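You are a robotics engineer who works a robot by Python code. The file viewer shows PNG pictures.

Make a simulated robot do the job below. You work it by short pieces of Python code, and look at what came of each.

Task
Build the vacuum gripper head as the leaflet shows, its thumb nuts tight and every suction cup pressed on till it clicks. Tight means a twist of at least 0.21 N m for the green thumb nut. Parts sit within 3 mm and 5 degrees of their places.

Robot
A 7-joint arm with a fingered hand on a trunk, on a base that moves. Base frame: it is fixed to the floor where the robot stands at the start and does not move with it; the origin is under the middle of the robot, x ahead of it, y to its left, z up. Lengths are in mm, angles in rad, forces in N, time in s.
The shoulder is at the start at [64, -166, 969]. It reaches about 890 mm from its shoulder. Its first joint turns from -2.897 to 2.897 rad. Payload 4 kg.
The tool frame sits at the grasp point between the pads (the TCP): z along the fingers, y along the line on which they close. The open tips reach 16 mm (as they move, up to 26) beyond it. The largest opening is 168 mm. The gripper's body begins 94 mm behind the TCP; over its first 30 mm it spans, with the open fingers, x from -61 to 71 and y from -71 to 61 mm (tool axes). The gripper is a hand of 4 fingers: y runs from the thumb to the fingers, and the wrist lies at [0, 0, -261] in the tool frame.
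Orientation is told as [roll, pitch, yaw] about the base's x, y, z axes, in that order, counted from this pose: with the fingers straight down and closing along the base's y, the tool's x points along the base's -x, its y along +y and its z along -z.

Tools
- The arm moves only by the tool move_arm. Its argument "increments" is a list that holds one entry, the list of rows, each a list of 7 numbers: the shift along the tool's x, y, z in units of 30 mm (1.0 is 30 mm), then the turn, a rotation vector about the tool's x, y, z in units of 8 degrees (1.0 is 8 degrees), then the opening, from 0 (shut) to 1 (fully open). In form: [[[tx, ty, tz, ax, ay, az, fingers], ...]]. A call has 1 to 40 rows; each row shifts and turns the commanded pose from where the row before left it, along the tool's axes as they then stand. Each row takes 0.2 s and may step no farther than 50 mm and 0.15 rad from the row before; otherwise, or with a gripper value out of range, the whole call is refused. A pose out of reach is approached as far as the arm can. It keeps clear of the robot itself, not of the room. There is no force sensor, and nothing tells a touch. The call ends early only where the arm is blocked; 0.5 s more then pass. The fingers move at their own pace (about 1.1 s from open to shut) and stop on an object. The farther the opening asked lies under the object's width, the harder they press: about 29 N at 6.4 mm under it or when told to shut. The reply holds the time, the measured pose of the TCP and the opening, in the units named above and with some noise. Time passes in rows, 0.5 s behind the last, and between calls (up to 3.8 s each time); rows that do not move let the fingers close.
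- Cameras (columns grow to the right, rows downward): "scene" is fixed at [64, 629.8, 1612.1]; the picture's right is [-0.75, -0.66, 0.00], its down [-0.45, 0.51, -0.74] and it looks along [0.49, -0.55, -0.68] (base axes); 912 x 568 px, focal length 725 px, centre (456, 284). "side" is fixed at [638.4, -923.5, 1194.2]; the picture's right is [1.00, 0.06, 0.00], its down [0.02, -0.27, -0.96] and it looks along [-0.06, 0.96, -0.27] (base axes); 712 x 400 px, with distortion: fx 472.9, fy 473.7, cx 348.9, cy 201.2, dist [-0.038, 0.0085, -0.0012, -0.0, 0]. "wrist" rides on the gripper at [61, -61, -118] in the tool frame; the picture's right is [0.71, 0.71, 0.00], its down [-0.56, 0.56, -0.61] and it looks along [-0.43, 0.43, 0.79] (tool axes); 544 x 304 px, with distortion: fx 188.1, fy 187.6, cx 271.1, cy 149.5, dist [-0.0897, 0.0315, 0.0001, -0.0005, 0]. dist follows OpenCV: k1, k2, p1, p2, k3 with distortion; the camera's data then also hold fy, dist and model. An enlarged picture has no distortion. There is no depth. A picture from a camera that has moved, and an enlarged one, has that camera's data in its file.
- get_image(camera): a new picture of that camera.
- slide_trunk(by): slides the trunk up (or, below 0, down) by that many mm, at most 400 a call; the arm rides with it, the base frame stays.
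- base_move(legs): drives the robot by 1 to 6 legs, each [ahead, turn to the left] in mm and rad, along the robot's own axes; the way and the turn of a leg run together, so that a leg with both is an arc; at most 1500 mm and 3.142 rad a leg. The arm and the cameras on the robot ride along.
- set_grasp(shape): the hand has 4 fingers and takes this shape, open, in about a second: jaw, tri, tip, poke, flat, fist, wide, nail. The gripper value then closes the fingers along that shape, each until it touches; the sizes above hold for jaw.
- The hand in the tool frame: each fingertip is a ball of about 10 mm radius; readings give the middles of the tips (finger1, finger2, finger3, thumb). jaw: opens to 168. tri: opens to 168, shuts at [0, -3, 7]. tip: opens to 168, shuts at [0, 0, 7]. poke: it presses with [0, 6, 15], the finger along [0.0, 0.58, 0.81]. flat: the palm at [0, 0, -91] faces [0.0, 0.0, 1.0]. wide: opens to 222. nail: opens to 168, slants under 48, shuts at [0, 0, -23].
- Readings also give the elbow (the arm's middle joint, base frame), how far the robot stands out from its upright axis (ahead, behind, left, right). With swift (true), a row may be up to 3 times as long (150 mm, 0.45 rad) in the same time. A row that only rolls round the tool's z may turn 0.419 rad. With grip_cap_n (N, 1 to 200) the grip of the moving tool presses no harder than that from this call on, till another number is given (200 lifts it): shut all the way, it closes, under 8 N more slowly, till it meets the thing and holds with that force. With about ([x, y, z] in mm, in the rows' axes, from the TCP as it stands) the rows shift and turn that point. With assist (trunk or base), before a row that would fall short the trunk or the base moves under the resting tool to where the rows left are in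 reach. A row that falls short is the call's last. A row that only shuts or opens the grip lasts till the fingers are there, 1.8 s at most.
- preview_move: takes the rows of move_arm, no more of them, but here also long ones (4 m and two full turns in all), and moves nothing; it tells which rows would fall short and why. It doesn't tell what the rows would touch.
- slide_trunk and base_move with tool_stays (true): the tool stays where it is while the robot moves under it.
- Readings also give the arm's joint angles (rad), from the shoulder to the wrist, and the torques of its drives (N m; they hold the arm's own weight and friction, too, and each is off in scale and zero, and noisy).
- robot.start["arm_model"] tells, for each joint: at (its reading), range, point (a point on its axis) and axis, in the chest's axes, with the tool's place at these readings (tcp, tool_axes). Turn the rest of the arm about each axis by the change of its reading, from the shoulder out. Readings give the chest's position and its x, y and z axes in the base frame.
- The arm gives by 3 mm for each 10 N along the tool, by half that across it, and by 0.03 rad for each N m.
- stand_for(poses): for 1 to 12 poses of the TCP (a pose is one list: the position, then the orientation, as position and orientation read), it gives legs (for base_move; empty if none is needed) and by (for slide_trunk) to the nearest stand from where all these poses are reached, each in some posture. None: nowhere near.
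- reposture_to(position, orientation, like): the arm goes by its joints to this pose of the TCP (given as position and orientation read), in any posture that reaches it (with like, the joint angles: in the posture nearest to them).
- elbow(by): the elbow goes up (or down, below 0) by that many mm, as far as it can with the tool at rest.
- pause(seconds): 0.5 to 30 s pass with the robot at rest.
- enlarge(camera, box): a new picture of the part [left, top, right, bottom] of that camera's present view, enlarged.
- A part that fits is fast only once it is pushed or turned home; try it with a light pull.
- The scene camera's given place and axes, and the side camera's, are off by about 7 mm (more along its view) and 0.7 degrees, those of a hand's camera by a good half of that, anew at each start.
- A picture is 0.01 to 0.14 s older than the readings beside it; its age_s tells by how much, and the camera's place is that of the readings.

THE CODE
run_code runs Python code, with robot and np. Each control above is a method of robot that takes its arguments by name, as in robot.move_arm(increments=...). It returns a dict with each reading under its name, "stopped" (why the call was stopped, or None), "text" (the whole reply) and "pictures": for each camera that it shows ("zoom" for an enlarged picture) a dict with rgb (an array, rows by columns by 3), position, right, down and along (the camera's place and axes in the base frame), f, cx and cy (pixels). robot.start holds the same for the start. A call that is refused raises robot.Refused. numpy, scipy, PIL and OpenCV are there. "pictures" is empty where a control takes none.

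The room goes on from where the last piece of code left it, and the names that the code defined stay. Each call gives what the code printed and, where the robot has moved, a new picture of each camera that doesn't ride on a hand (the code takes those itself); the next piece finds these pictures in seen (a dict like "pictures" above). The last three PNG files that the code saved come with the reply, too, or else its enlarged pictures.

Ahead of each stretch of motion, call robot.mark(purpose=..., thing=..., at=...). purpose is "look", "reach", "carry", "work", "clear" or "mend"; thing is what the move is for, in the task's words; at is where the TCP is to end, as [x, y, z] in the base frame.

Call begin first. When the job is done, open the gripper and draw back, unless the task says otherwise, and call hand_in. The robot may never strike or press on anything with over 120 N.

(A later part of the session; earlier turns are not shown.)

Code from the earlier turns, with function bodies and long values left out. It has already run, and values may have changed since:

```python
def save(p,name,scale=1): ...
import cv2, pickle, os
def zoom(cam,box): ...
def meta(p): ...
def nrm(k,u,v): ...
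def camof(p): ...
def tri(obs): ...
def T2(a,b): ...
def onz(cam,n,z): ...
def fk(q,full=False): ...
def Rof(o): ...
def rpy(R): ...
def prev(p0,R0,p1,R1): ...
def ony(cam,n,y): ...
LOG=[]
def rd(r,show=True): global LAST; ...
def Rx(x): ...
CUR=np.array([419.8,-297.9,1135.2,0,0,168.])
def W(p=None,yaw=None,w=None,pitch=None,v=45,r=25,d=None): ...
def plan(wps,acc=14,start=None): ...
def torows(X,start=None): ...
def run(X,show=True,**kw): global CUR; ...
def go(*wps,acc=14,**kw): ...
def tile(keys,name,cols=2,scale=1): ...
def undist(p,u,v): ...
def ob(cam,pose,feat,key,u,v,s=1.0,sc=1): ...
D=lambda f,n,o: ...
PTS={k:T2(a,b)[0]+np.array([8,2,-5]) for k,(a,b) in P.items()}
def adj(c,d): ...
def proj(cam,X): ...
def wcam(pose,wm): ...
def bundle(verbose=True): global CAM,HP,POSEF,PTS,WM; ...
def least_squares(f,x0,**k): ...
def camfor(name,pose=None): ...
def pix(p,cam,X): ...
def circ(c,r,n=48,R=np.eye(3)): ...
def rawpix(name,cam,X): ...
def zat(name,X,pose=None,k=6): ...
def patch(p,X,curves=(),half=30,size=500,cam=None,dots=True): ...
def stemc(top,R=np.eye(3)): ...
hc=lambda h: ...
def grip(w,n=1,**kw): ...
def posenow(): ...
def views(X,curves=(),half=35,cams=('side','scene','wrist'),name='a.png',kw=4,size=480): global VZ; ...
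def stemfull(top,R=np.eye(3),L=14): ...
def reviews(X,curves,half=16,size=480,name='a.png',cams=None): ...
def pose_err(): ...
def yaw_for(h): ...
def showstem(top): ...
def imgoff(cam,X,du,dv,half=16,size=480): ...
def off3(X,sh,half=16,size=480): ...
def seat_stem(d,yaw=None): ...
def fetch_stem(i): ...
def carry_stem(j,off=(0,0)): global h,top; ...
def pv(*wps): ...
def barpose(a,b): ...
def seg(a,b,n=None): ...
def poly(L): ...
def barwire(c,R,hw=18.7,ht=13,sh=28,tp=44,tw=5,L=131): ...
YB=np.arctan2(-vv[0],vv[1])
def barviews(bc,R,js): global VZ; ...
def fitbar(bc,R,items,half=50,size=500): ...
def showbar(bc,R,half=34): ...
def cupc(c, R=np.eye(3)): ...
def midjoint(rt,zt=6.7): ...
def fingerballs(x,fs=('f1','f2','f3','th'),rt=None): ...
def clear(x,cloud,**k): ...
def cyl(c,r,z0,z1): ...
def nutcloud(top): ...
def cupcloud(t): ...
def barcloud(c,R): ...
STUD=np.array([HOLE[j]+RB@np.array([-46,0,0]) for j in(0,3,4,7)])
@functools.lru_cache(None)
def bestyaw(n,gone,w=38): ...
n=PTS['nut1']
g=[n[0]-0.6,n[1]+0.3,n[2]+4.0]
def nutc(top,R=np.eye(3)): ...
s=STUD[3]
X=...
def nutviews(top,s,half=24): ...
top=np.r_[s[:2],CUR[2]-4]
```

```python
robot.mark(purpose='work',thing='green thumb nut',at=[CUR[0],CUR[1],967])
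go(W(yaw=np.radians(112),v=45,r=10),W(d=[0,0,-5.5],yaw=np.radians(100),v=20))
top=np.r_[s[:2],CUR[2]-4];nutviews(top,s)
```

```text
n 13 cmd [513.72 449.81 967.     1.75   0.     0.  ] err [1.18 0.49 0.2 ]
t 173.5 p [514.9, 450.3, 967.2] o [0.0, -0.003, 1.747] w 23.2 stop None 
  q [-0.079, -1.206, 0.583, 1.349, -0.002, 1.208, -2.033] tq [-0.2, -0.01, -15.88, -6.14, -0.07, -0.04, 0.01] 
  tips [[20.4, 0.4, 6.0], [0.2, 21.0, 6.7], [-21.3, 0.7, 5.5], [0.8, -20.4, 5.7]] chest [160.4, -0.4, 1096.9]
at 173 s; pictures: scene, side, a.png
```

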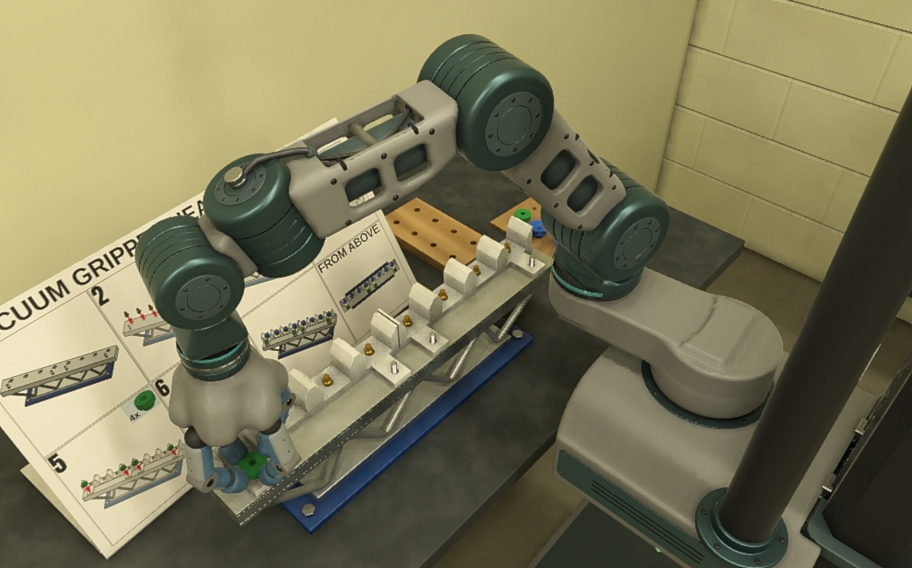

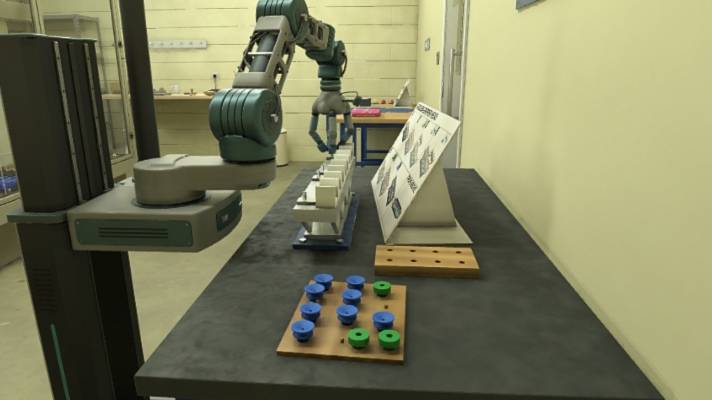

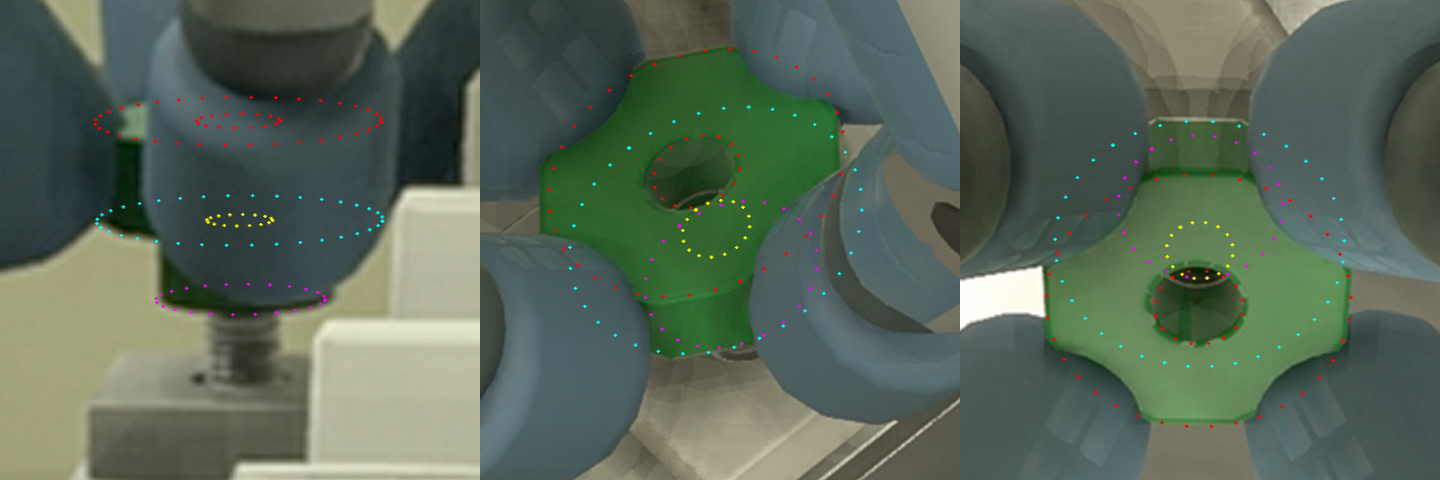

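```python
robot.mark(purpose='work',thing='green thumb nut',at=[CUR[0],CUR[1],961.5])
go(W([CUR[0]-0.3,CUR[1]-0.2,961.5],v=4))
top=np.r_[s[:2],CUR[2]-4];nutviews(top,s)
```

```text
n 2 cmd [513.42 449.61 961.5    1.75   0.     0.  ] err [1.48 0.09 2.9 ]
t 174.4 p [514.9, 449.7, 964.4] o [-0.002, -0.004, 1.749] w 23.7 stop None 
  q [-0.075, -1.211, 0.586, 1.356, 0.0, 1.196, -2.033] tq [-0.62, -0.25, -13.4, -5.05, -0.04, -0.3, 0.05] 
  tips [[20.4, 0.4, 6.0], [0.2, 21.0, 6.7], [-21.3, 0.7, 5.5], [0.8, -20.4, 5.7]] chest [160.2, -0.7, 1097.0]
at 174 s; pictures: scene, side, a.png
```

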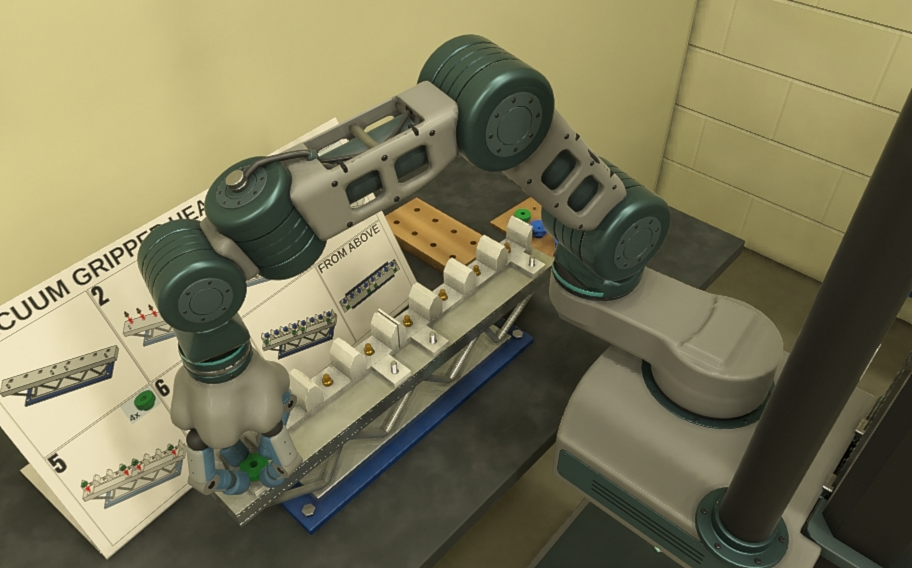

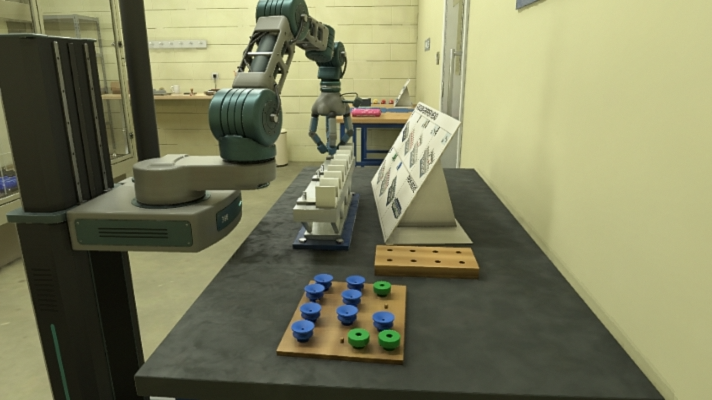

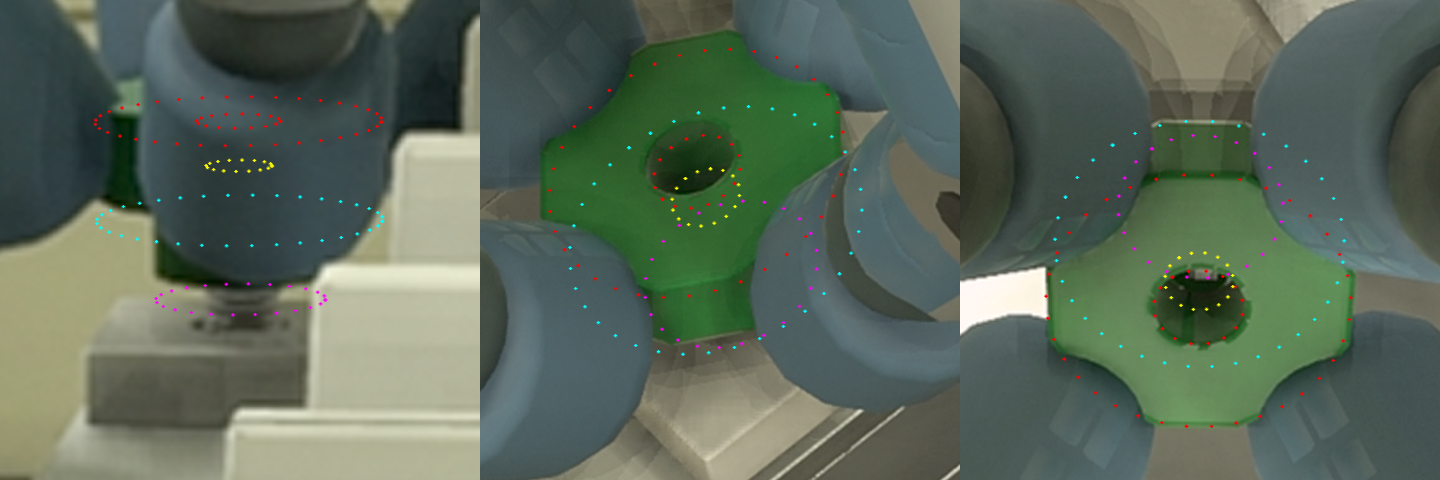

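```python
def roll(ang,step=0.41):
    "pure roll rows; ang<0 is clockwise seen from above"
    a=abs(ang);n=int(np.ceil(a/step+1.0));prof=np.minimum(1,np.minimum(np.arange(1,n+1),np.arange(n,0,-1))/2.0)
    while prof.sum()*step<a: n+=1;prof=np.minimum(1,np.minimum(np.arange(1,n+1),np.arange(n,0,-1))/2.0)
    return np.sign(ang)*np.cumsum(prof/prof.sum()*a)
def rollX(x,ang):
    X=np.tile(x,(len(roll(ang)),1));X[:,3]+=roll(ang);return X
_torows=torows
def torows(X,start=None):
    rows=_torows(X,start)
    return [[0.0 if abs(v)<1e-7 else v for v in r] for r in rows]
def q7(): return LAST['joint angles'][6]
robot.mark(purpose='work',thing='green thumb nut',at=list(CUR[:3]))
go(W(yaw=YB+np.radians(90-14),v=45),show=False);print(pose_err(),LAST['joint torques'],q7())
grip(37,show=False);print(LAST['fingertips'])
yw=CUR[3]+(q7()+2.85)
X=plan([W([CUR[0],CUR[1],984],v=12,r=3),W([CUR[0],CUR[1],984],w=5,yaw=yw,r=20,v=48),W([CUR[0],CUR[1],979],v=6)],acc=20)
robot.mark(purpose='work',thing='green thumb nut',at=list(X[-1,:3]))
run(X,grip_cap_n=200)
top=np.r_[s[:2],959.9];nutviews(top,s)
```

```text
[ 1.38 -0.01  2.8 ] [-0.1, 0.04, -13.57, -5.0, -0.04, -0.15, 0.06] -1.587
[[28.0, 0.4, 5.5], [0.8, 27.7, 8.0], [-28.0, -0.3, 6.2], [-0.4, -28.1, 7.3]]
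n 15 cmd [513.42 449.61 979.     2.57   0.     5.  ] err [0.28 0.39 1.  ]
t 180.7 p [513.7, 450.0, 980.0] o [-0.001, 0.001, 2.569] w 9.0 stop None 
  q [-0.051, -1.237, 0.592, 1.297, -0.002, 1.253, -2.85] tq [0.33, -0.21, -16.27, -5.9, -0.1, -0.08, 0.08] 
  tips [[8.7, 0.0, 4.6], [-0.7, 9.7, 4.8], [-10.2, -0.6, 4.6], [-0.1, -11.6, 5.3]] chest [160.4, 0.7, 1098.2]
at 181 s; pictures: scene, side, a.png
```

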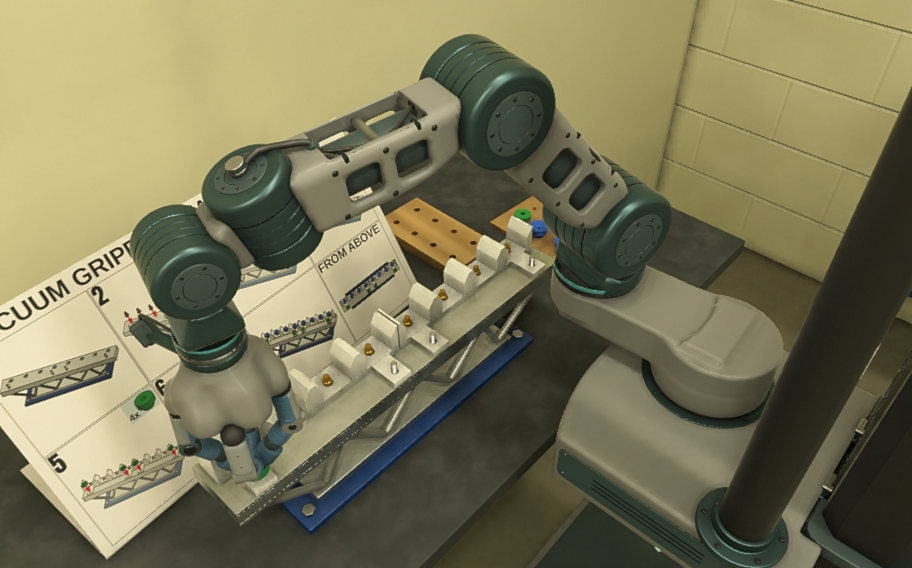

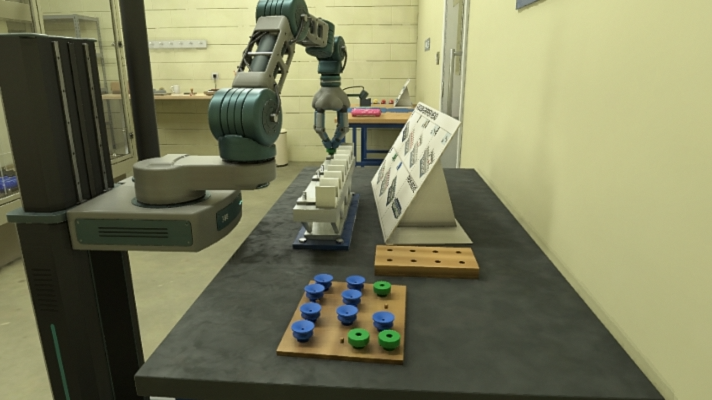

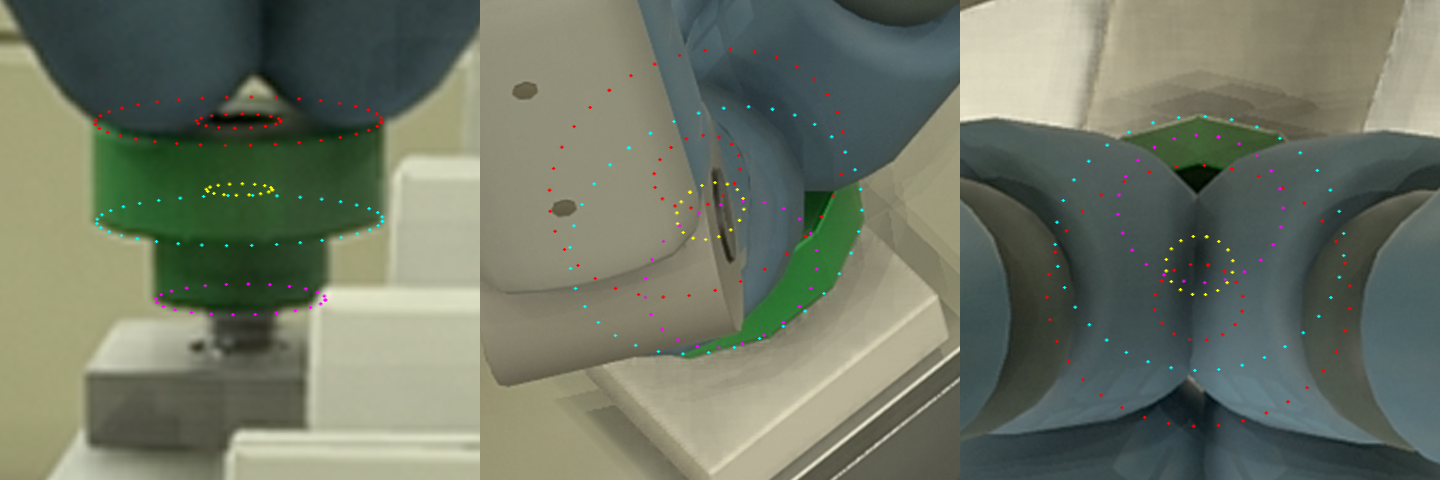

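```python
robot.mark(purpose='work',thing='green thumb nut',at=[CUR[0],CUR[1],973.5])
x=CUR.copy();x[5]=13
X=np.array([x]*2+[x-[0,0,k,0,0,0] for k in(1.5,3.5,5.5)])
run(X)
nutviews(top,s)
```

```text
n 5 cmd [513.42 449.61 973.5    2.57   0.    13.  ] err [ 0.78 -0.31  2.7 ]
t 182.5 p [514.2, 449.3, 976.2] o [-0.002, 0.001, 2.567] w 12.7 stop None 
  q [-0.045, -1.243, 0.593, 1.304, 0.0, 1.241, -2.848] tq [0.25, 0.47, -13.6, -4.77, 0.04, 0.06, 0.05] 
  tips [[14.7, -0.2, 7.4], [0.2, 16.2, 6.6], [-15.5, -0.1, 6.6], [0.0, -14.9, 7.3]] chest [160.1, 0.6, 1098.3]
at 183 s; pictures: scene, side, a.png
```

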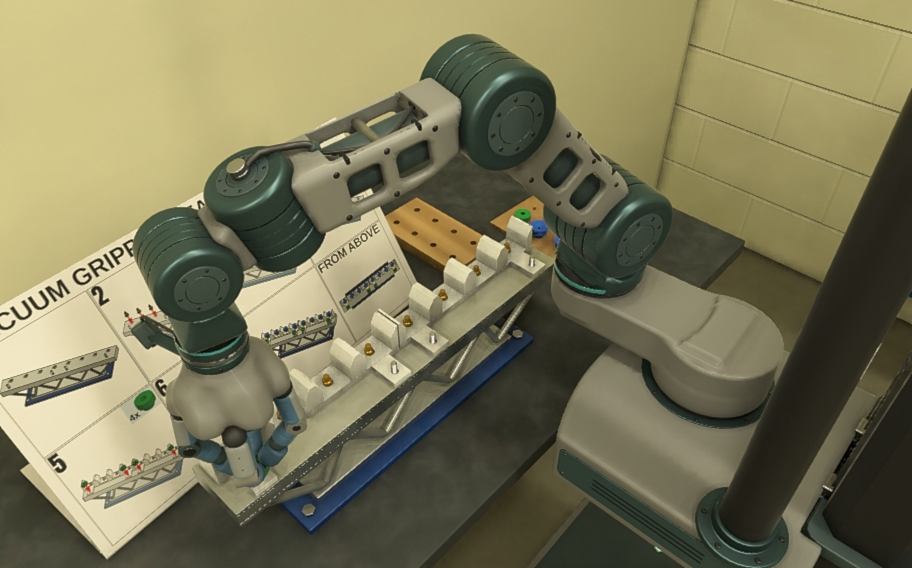

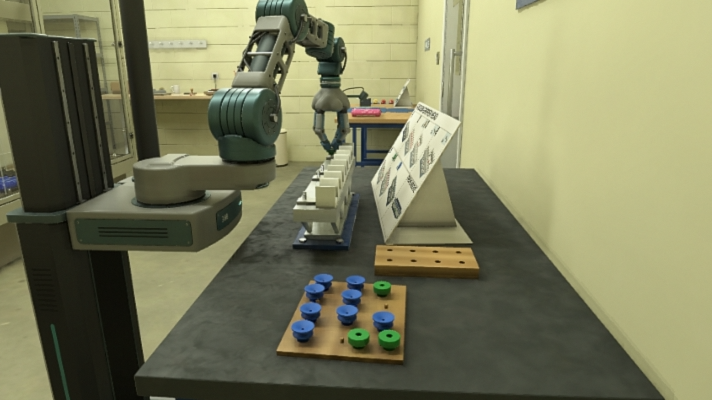

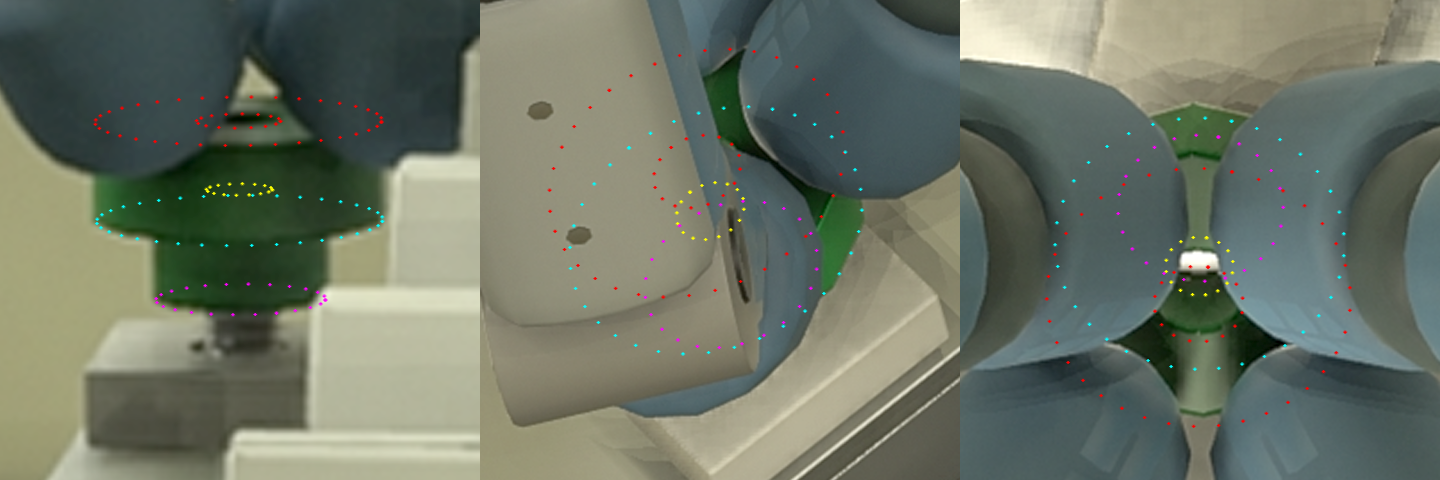

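```python
def nutz(s,guess,cam='side',show=None):
    "height of the nut's top from the lower edge of its head and neck, seen from the side"
    p=zat('side',np.r_[s[:2],guess-10]);return p
X=rollX(CUR,-(2.88-q7()))
print(len(X),robot.preview_move(increments=[torows(X)])['text'].split('\n')[0])
robot.mark(purpose='work',thing='green thumb nut',at=list(CUR[:3]))
run(X)
nutviews(top,s)
```

```text
15 every row is in reach
n 15 cmd [513.42 449.61 973.5   -3.16   0.    13.  ] err [ 1.58 -1.61  2.4 ]
t 185.9 p [515.0, 448.0, 975.9] o [-0.004, -0.003, 3.114] w 13.5 stop None 
  q [-0.272, -0.976, 0.459, 1.52, -0.007, 1.159, 2.85] tq [-0.63, 0.25, -12.65, -5.29, 0.04, -0.01, 0.09] 
  tips [[17.5, -0.4, 7.4], [0.4, 15.1, 5.4], [-15.2, 0.2, 6.2], [0.5, -15.5, 6.0]] chest [160.3, 0.6, 1098.6]
at 186 s; pictures: scene, side, a.png
```

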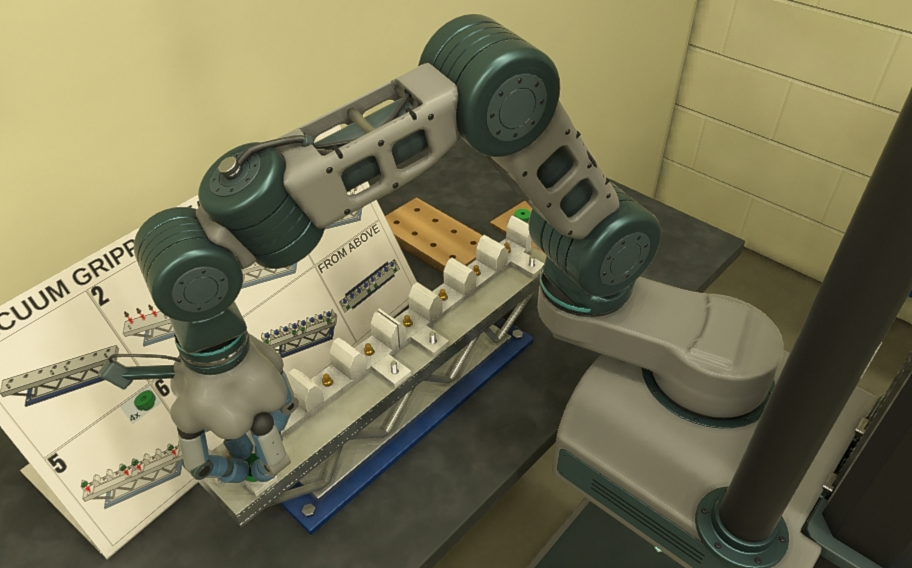

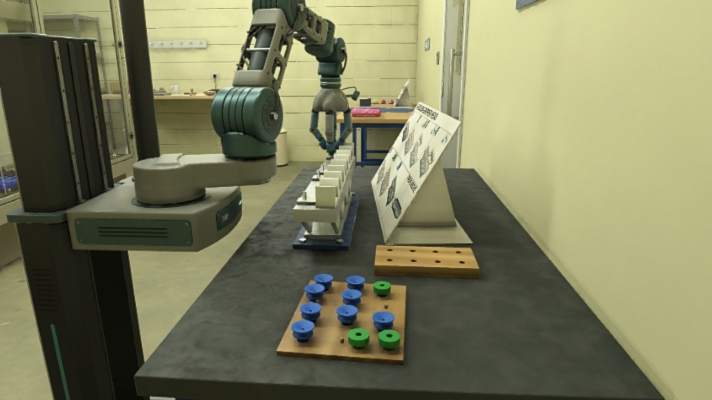

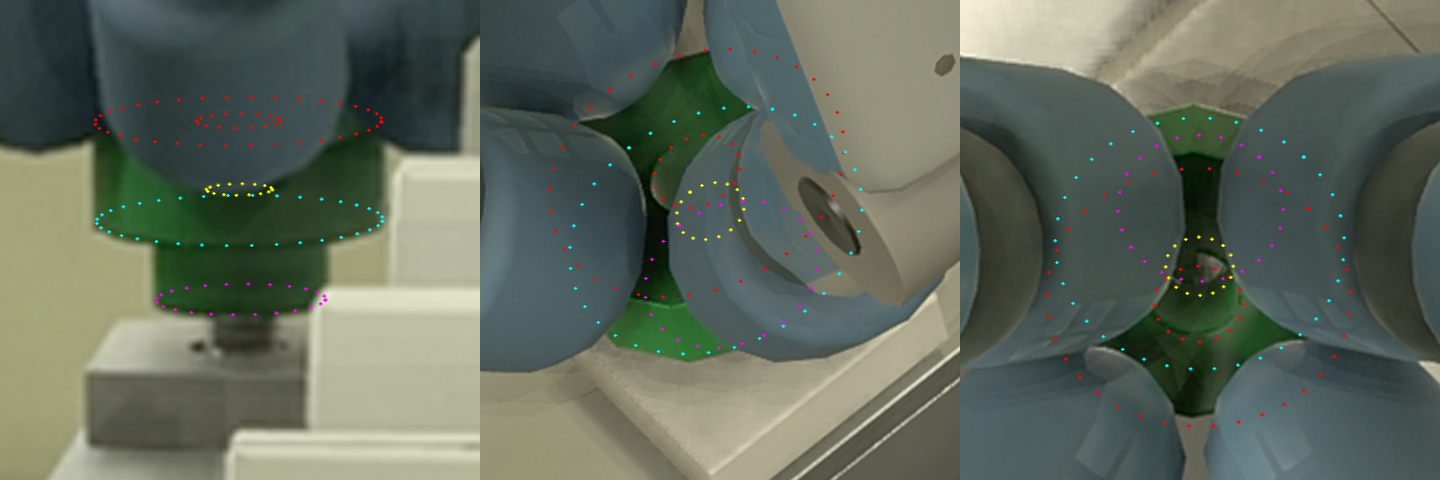

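```python
def nutgap(s,keep=None):
    "gap between the nut's neck and the ear, from the green outline in the side view"
    X=np.r_[s[:2],945.];p=zat('side',X);cam=p['cam']
    zs=np.arange(950,934,-0.1);e=(cam[0]-X)[:2];e/=np.linalg.norm(e);out=[]
    im=p['rgb'].astype(np.float32);G=(im[...,1]-0.5*(im[...,0]+im[...,2]))/(im.sum(2)+30)
    for a in np.radians([-35,-25,-15,0,15,25,35]):
        d=np.array([e[0]*np.cos(a)-e[1]*np.sin(a),e[0]*np.sin(a)+e[1]*np.cos(a)])*8.5
        uv=pix(p,cam,np.c_[np.full(len(zs),X[0]+d[0]),np.full(len(zs),X[1]+d[1]),zs])-0.5
        g=cv2.remap(G,uv[:,0].astype(np.float32)[None],uv[:,1].astype(np.float32)[None],cv2.INTER_LINEAR)[0]
        lo=np.median(g[-15:]);hi=np.percentile(g,80);k=np.where(g>(lo+hi)/2)[0];out.append(zs[k[-1]] if len(k) else np.nan)
    return round(float(np.nanmedian(out))-937.5,2)
def stroke(zpress,zup=None,qa=-2.87,qb=2.87):
    x=CUR.copy();x[2]=zup if zup is not None else zpress+7.5
    A=[x.copy()];back=q7()-qa
    A+=list(rollX(x,back));x=A[-1].copy();x[2]=zpress+2;A.append(x.copy());x[2]=zpress;A.append(x.copy())
    A+=list(rollX(x,-(qb-qa)))
    run(np.array(A),show=False)
    print('stroke',pose_err(),'q7',q7(),'tq',LAST['joint torques'],'tips',[round(float(np.hypot(t[0],t[1])),1) for t in LAST['fingertips']],'gap',nutgap(s))
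print('gap',nutgap(s))
robot.mark(purpose='work',thing='green thumb nut',at=[CUR[0],CUR[1],972.5])
stroke(972.5)
nutviews(top,s)
```

```text
gap 4.0
stroke [ 1.38 -0.01  2.5 ] q7 2.861 tq [0.07, 0.5, -12.59, -5.03, -0.02, -0.01, 0.09] tips [15.5, 16.6, 16.4, 15.5] gap 3.1
at 193 s; pictures: scene, side, a.png
```

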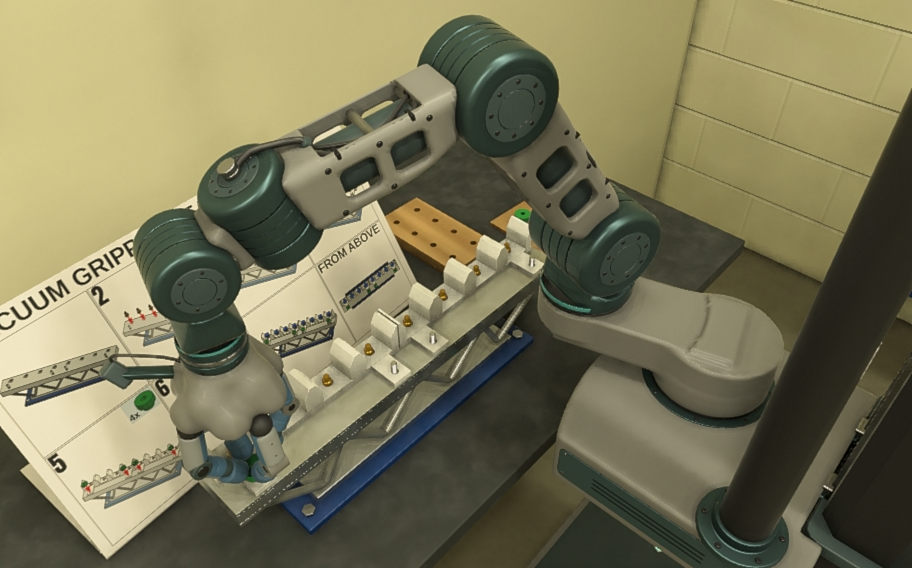

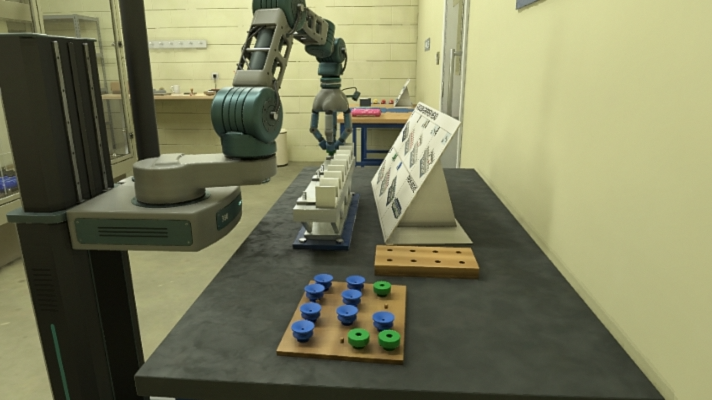

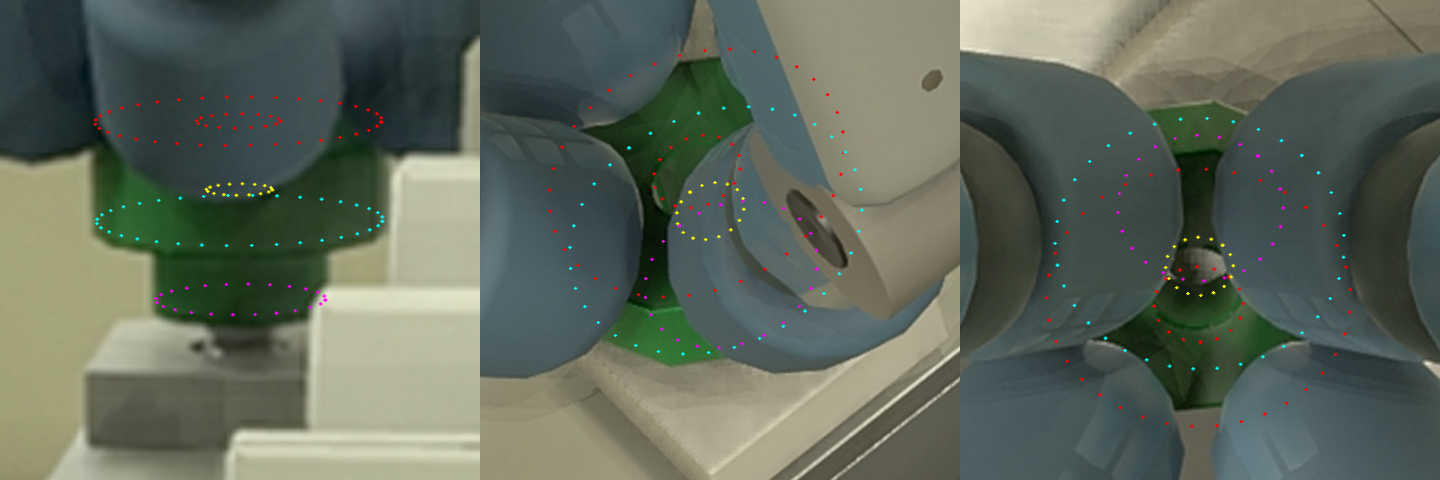

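```python
for k in range(3):
    zp=972.5-0.95*(k+1)
    robot.mark(purpose='work',thing='green thumb nut',at=[CUR[0],CUR[1],zp]);stroke(zp)
    if abs(LAST['joint torques'][6]-0.06)>0.12: break
nutviews(np.r_[s[:2],955.5],s)
```

```text
stroke [ 0.98 -0.01  2.95] q7 2.875 tq [0.31, -0.09, -12.44, -4.66, 0.12, -0.19, 0.09] tips [16.3, 16.2, 16.4, 14.8] gap 2.4
stroke [ 0.98 -0.51  2.1 ] q7 2.882 tq [-0.7, 0.03, -12.02, -4.7, -0.12, -0.06, 0.09] tips [16.8, 16.2, 16.4, 16.4] gap 1.3
stroke [ 0.98 -0.81  2.35] q7 2.871 tq [-0.34, 0.25, -12.32, -4.52, -0.09, 0.18, 0.08] tips [16.3, 16.4, 15.1, 16.4] gap 0.4
at 215 s; pictures: scene, side, a.png
```

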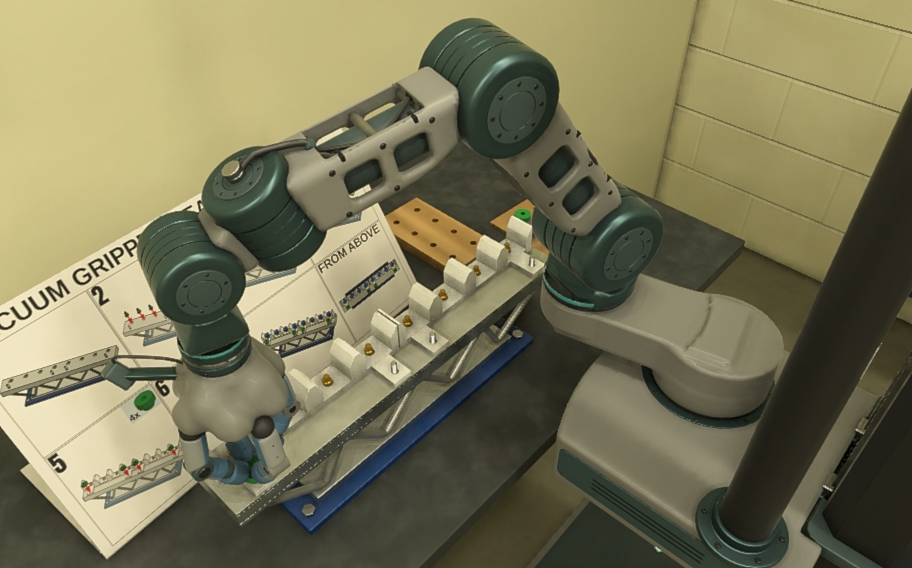

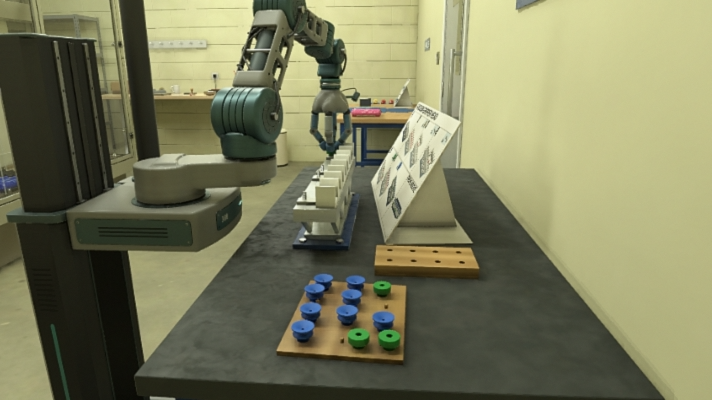

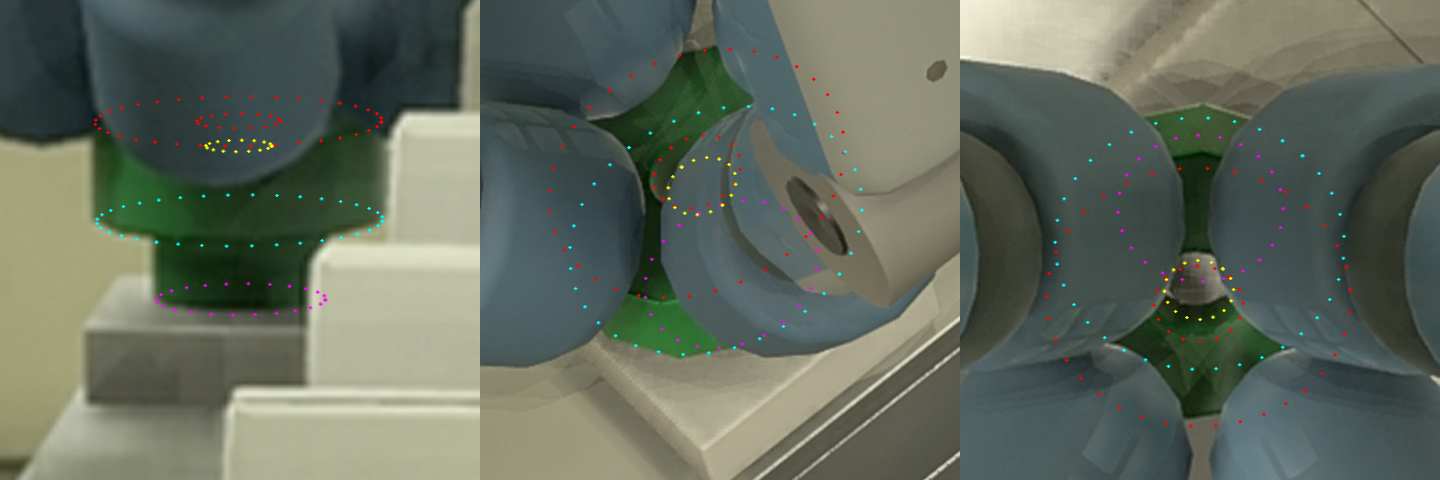

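```python
def stroke(zpress,zup=None,qa=-2.87,qb=2.87,yend=None):
    x=CUR.copy();x[2]=zup if zup is not None else zpress+7.5
    A=[x.copy()];back=q7()-qa
    A+=list(rollX(x,back));x=A[-1].copy();x[2]=zpress+2;A.append(x.copy());x[2]=zpress;A.append(x.copy())
    A+=list(rollX(x,-(qb-qa) if yend is None else yend-x[3]))
    run(np.array(A),show=False)
    print('stroke',pose_err(),'q7',q7(),'tq',LAST['joint torques'],'tips',np.array(LAST['fingertips']).ravel(),'gap',nutgap(s))
robot.mark(purpose='work',thing='green thumb nut',at=[CUR[0],CUR[1],968.8])
stroke(968.8,yend=YB+np.radians(-90+15))
print(LAST['orientation'],CUR[3])
nutviews(np.r_[s[:2],955.5],s)
```

```text
stroke [0.98 0.19 3.7 ] q7 1.033 tq [-0.41, 0.2, -13.29, -4.97, 0.03, -0.01, 0.12] tips [ 16.3  -0.9   6.2  -0.1  15.6   6.8 -15.4   0.    5.3   0.1 -15.4   7.2] gap -0.2
[0.004, 0.0, -1.334] -1.3319681967234809
at 222 s; pictures: scene, side, a.png
```

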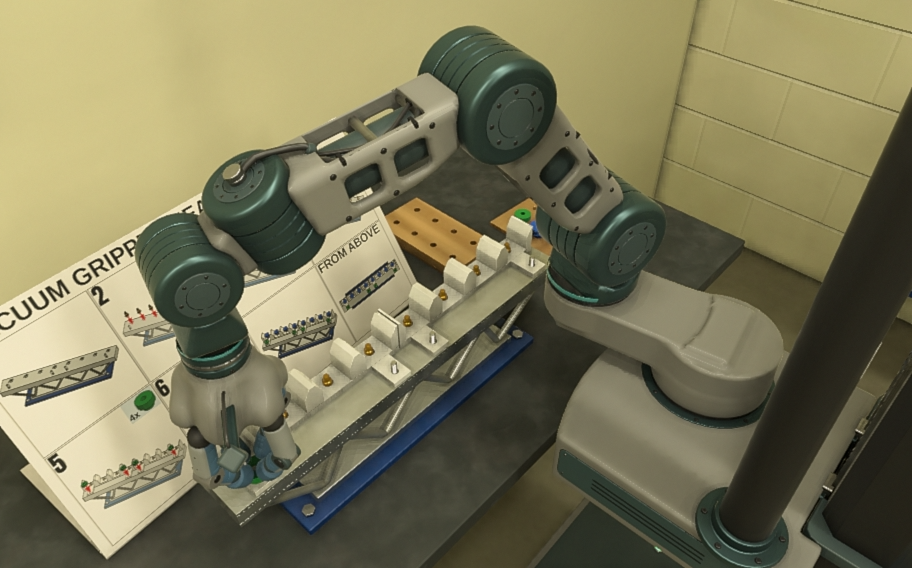

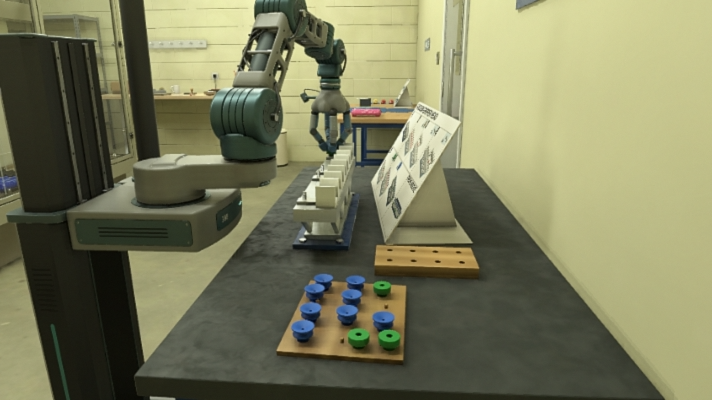

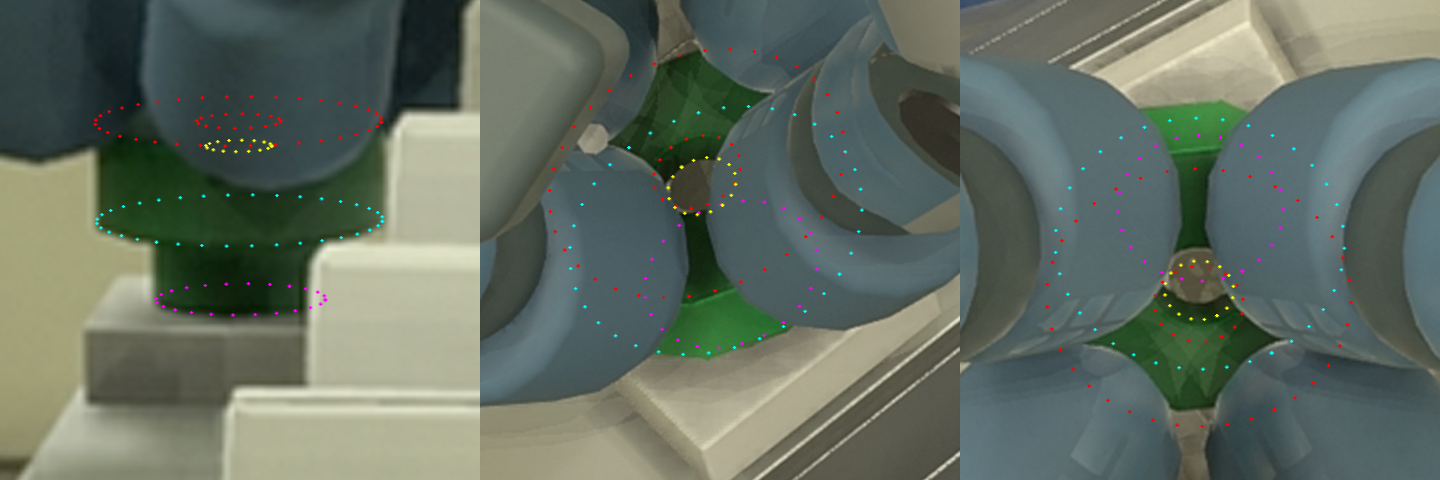

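```python
t7=[l['joint torques'][6] for l in LOG[:60]];print('baseline',np.mean(t7),np.std(t7))
robot.mark(purpose='work',thing='green thumb nut',at=[CUR[0],CUR[1],967.8])
x=CUR.copy();x[2]=967.8
run(np.vstack([x,rollX(x,-np.pi/2)]))
print(nutgap(s),CUR[3])
nutviews(np.r_[s[:2],955.5],s)
```

```text
baseline 0.05383333333333333 0.023387437273506954
n 6 cmd [513.42 449.61 967.8   -2.9    0.    13.  ] err [1.28 0.49 4.6 ]
t 223.4 p [514.7, 450.1, 972.4] o [-0.003, 0.001, -2.902] w 12.7 stop None 
  q [-0.215, -1.045, 0.496, 1.478, -0.005, 1.164, 2.597] tq [0.65, 0.61, -12.07, -4.15, 0.03, 0.15, 0.1] 
  tips [[16.8, 0.1, 6.9], [0.3, 16.6, 6.9], [-15.4, 0.0, 5.3], [-0.2, -15.1, 6.9]] chest [160.7, 0.3, 1098.8]
-0.2 -2.9027645235183774
at 223 s; pictures: scene, side, a.png
```

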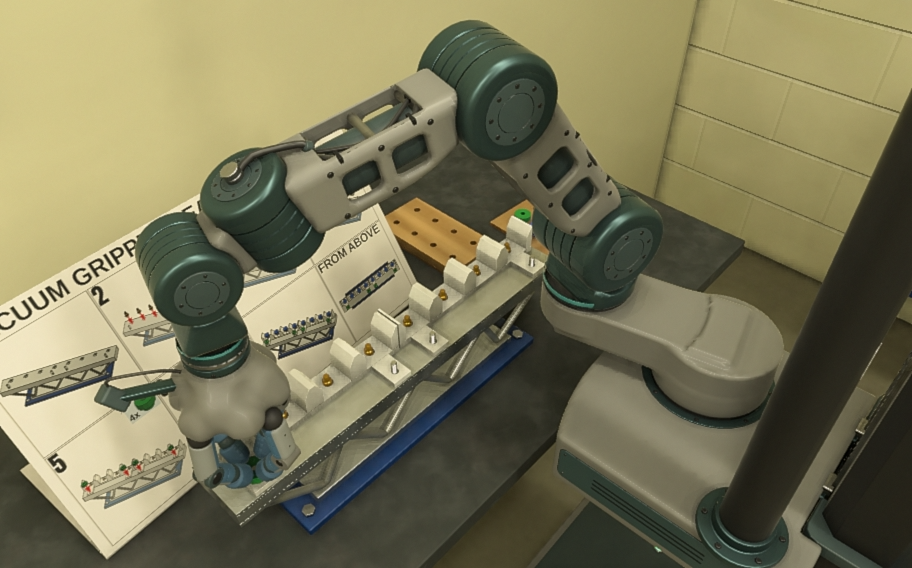

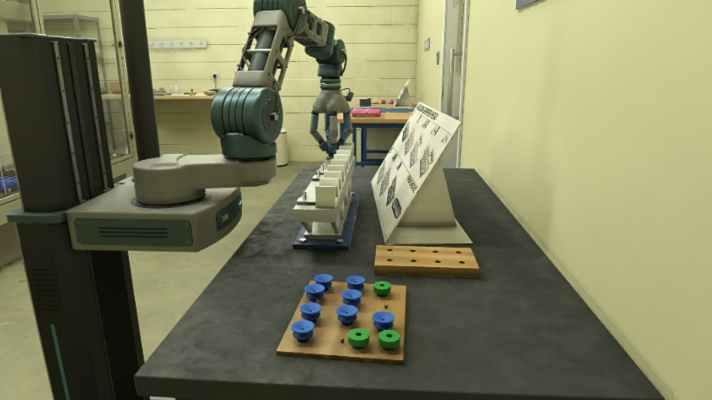

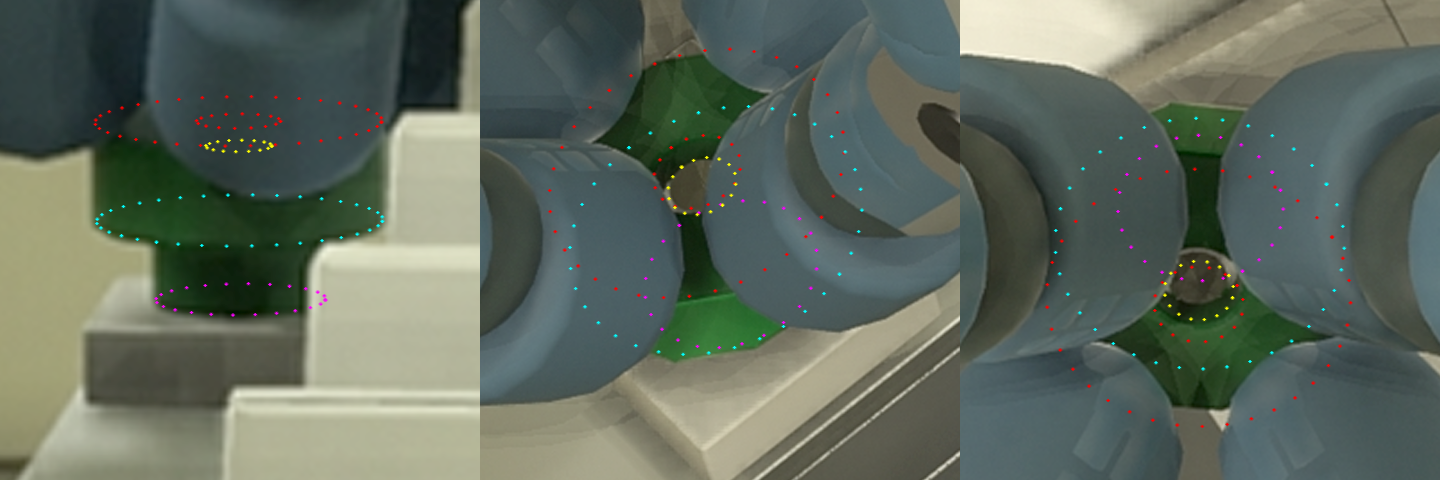

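```python
def regrip_nut(yaw,ztop=955.3,cap=15):
    x=CUR.copy();x[2]=ztop+21.5;A=[x.copy()]
    if abs(yaw-x[3])>1e-3: A+=list(rollX(x,yaw-x[3]))
    x=A[-1].copy();x[5]=36
    for z in(ztop+21,ztop+19,ztop+14,ztop+8,ztop+4.5,ztop+3.5): x[2]=z;A.append(x.copy())
    run(np.array(A),show=False);print('down',pose_err(),LAST['fingertips'],LAST['joint torques'])
    grip(0,grip_cap_n=cap,show=False);print('grip',LAST['width'],LAST['fingertips'],LAST['joint torques'])
def twist(deg,n=2):
    X=np.tile(CUR,(n,1));X[:,3]-=np.radians(deg)*np.arange(1,n+1)/n
    run(X,show=False);print('twist rel',round(np.degrees(CUR[3]-YB),1),'lag',round(float((LAST['orientation'][2]-CUR[3]+np.pi)%(2*np.pi)-np.pi),3),'tq',LAST['joint torques'],LAST['width'])
    return LAST['joint torques'][6]-0.054
robot.mark(purpose='work',thing='green thumb nut',at=[CUR[0],CUR[1],958.8])
regrip_nut(YB+np.radians(-90+15))
def snap(): return patch(zat('scene',np.r_[s[:2],950]),np.r_[s[:2],950],[],24,400)
sn=[snap()]
for k in range(3):
    tq=twist(10);sn.append(snap())
    if tq>0.36: break
tile(sn,'a.png',4)
```

```text
down [ 1.68 -0.11  0.8 ] [[27.5, 0.8, 6.7], [0.0, 28.1, 6.8], [-26.9, 0.0, 7.1], [0.7, -26.8, 7.3]] [-0.46, 0.37, -15.34, -6.07, -0.11, -0.07, 0.03]
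grip 25.9 [[22.8, -0.2, 6.0], [-0.4, 21.0, 7.0], [-21.4, 0.3, 6.2], [-0.2, -20.1, 5.6]] [0.22, -0.19, -16.09, -6.04, 0.09, -0.11, 0.08]
twist rel -85.0 lag -0.006 tq [-0.62, 0.49, -16.38, -6.8, 0.14, -0.09, 0.18] 25.2
twist rel -95.0 lag -0.002 tq [-0.42, 0.56, -15.5, -6.37, 0.16, -0.35, 0.22] 25.2
twist rel -105.0 lag -0.002 tq [-0.49, 0.28, -15.47, -6.1, 0.2, -0.37, 0.29] 25.2
at 230 s; pictures: scene, side, a.png
```

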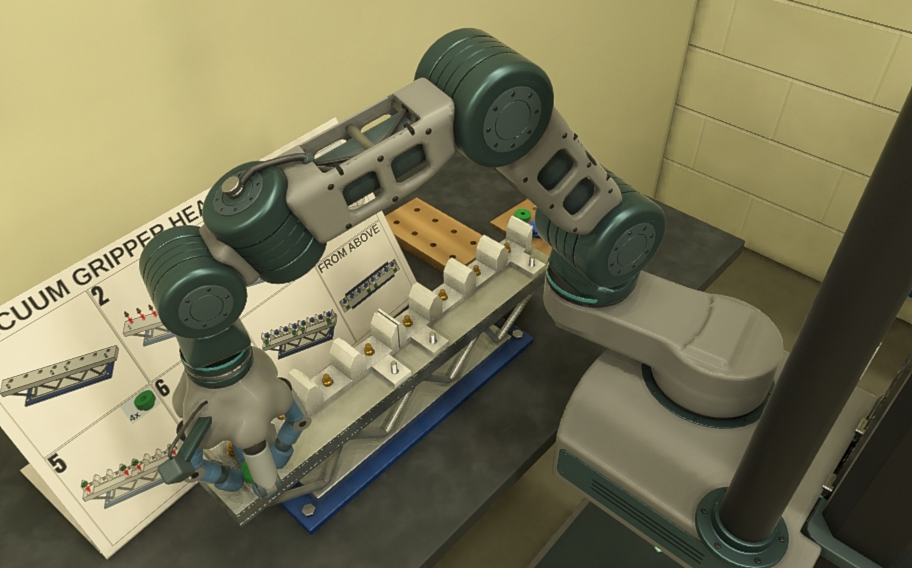

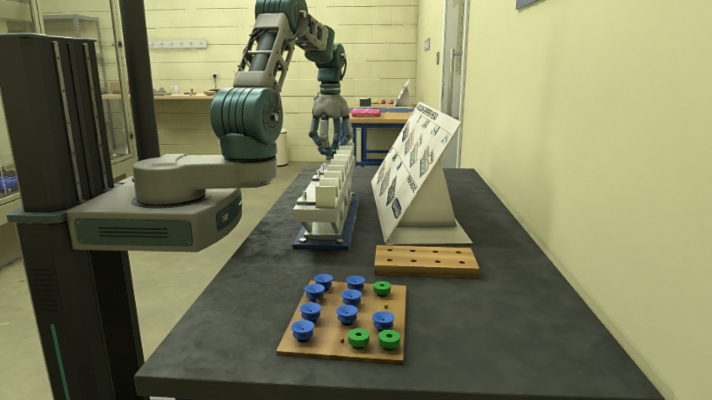

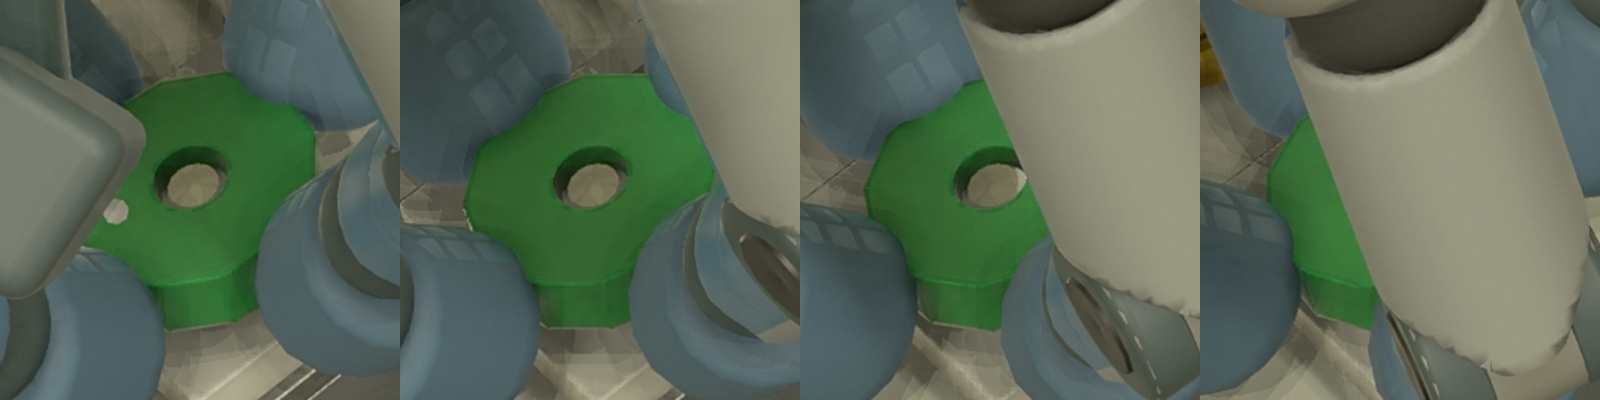

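```python
def retake(deg,cap=15):
    grip(34,show=False)
    X=np.tile(CUR,(3,1));X[:,3]+=np.radians(deg)*np.array([0.3,0.75,1]);run(X,show=False)
    grip(0,grip_cap_n=cap,show=False);print('grip',LAST['width'],LAST['joint torques'])
robot.mark(purpose='work',thing='green thumb nut',at=list(CUR[:3]))
retake(25)
def wsnap(): return patch(zat('wrist',np.r_[s[:2],955],posenow(),4),np.r_[s[:2],955],[],24,400)
sn=[wsnap()]
for k in range(2):
    tq=twist(11);sn.append(wsnap())
    if tq>0.36: break
tile(sn,'a.png',3)
```

```text
grip 26.2 [-0.17, -0.25, -15.6, -5.99, -0.2, -0.08, 0.05]
twist rel -91.0 lag 0.001 tq [-0.1, -0.3, -16.55, -6.48, 0.11, -0.16, 0.28] 26.2
twist rel -102.0 lag 0.001 tq [-0.5, 0.43, -16.62, -6.13, 0.05, -0.11, 0.42] 26.3
at 235 s; pictures: scene, side, a.png
```

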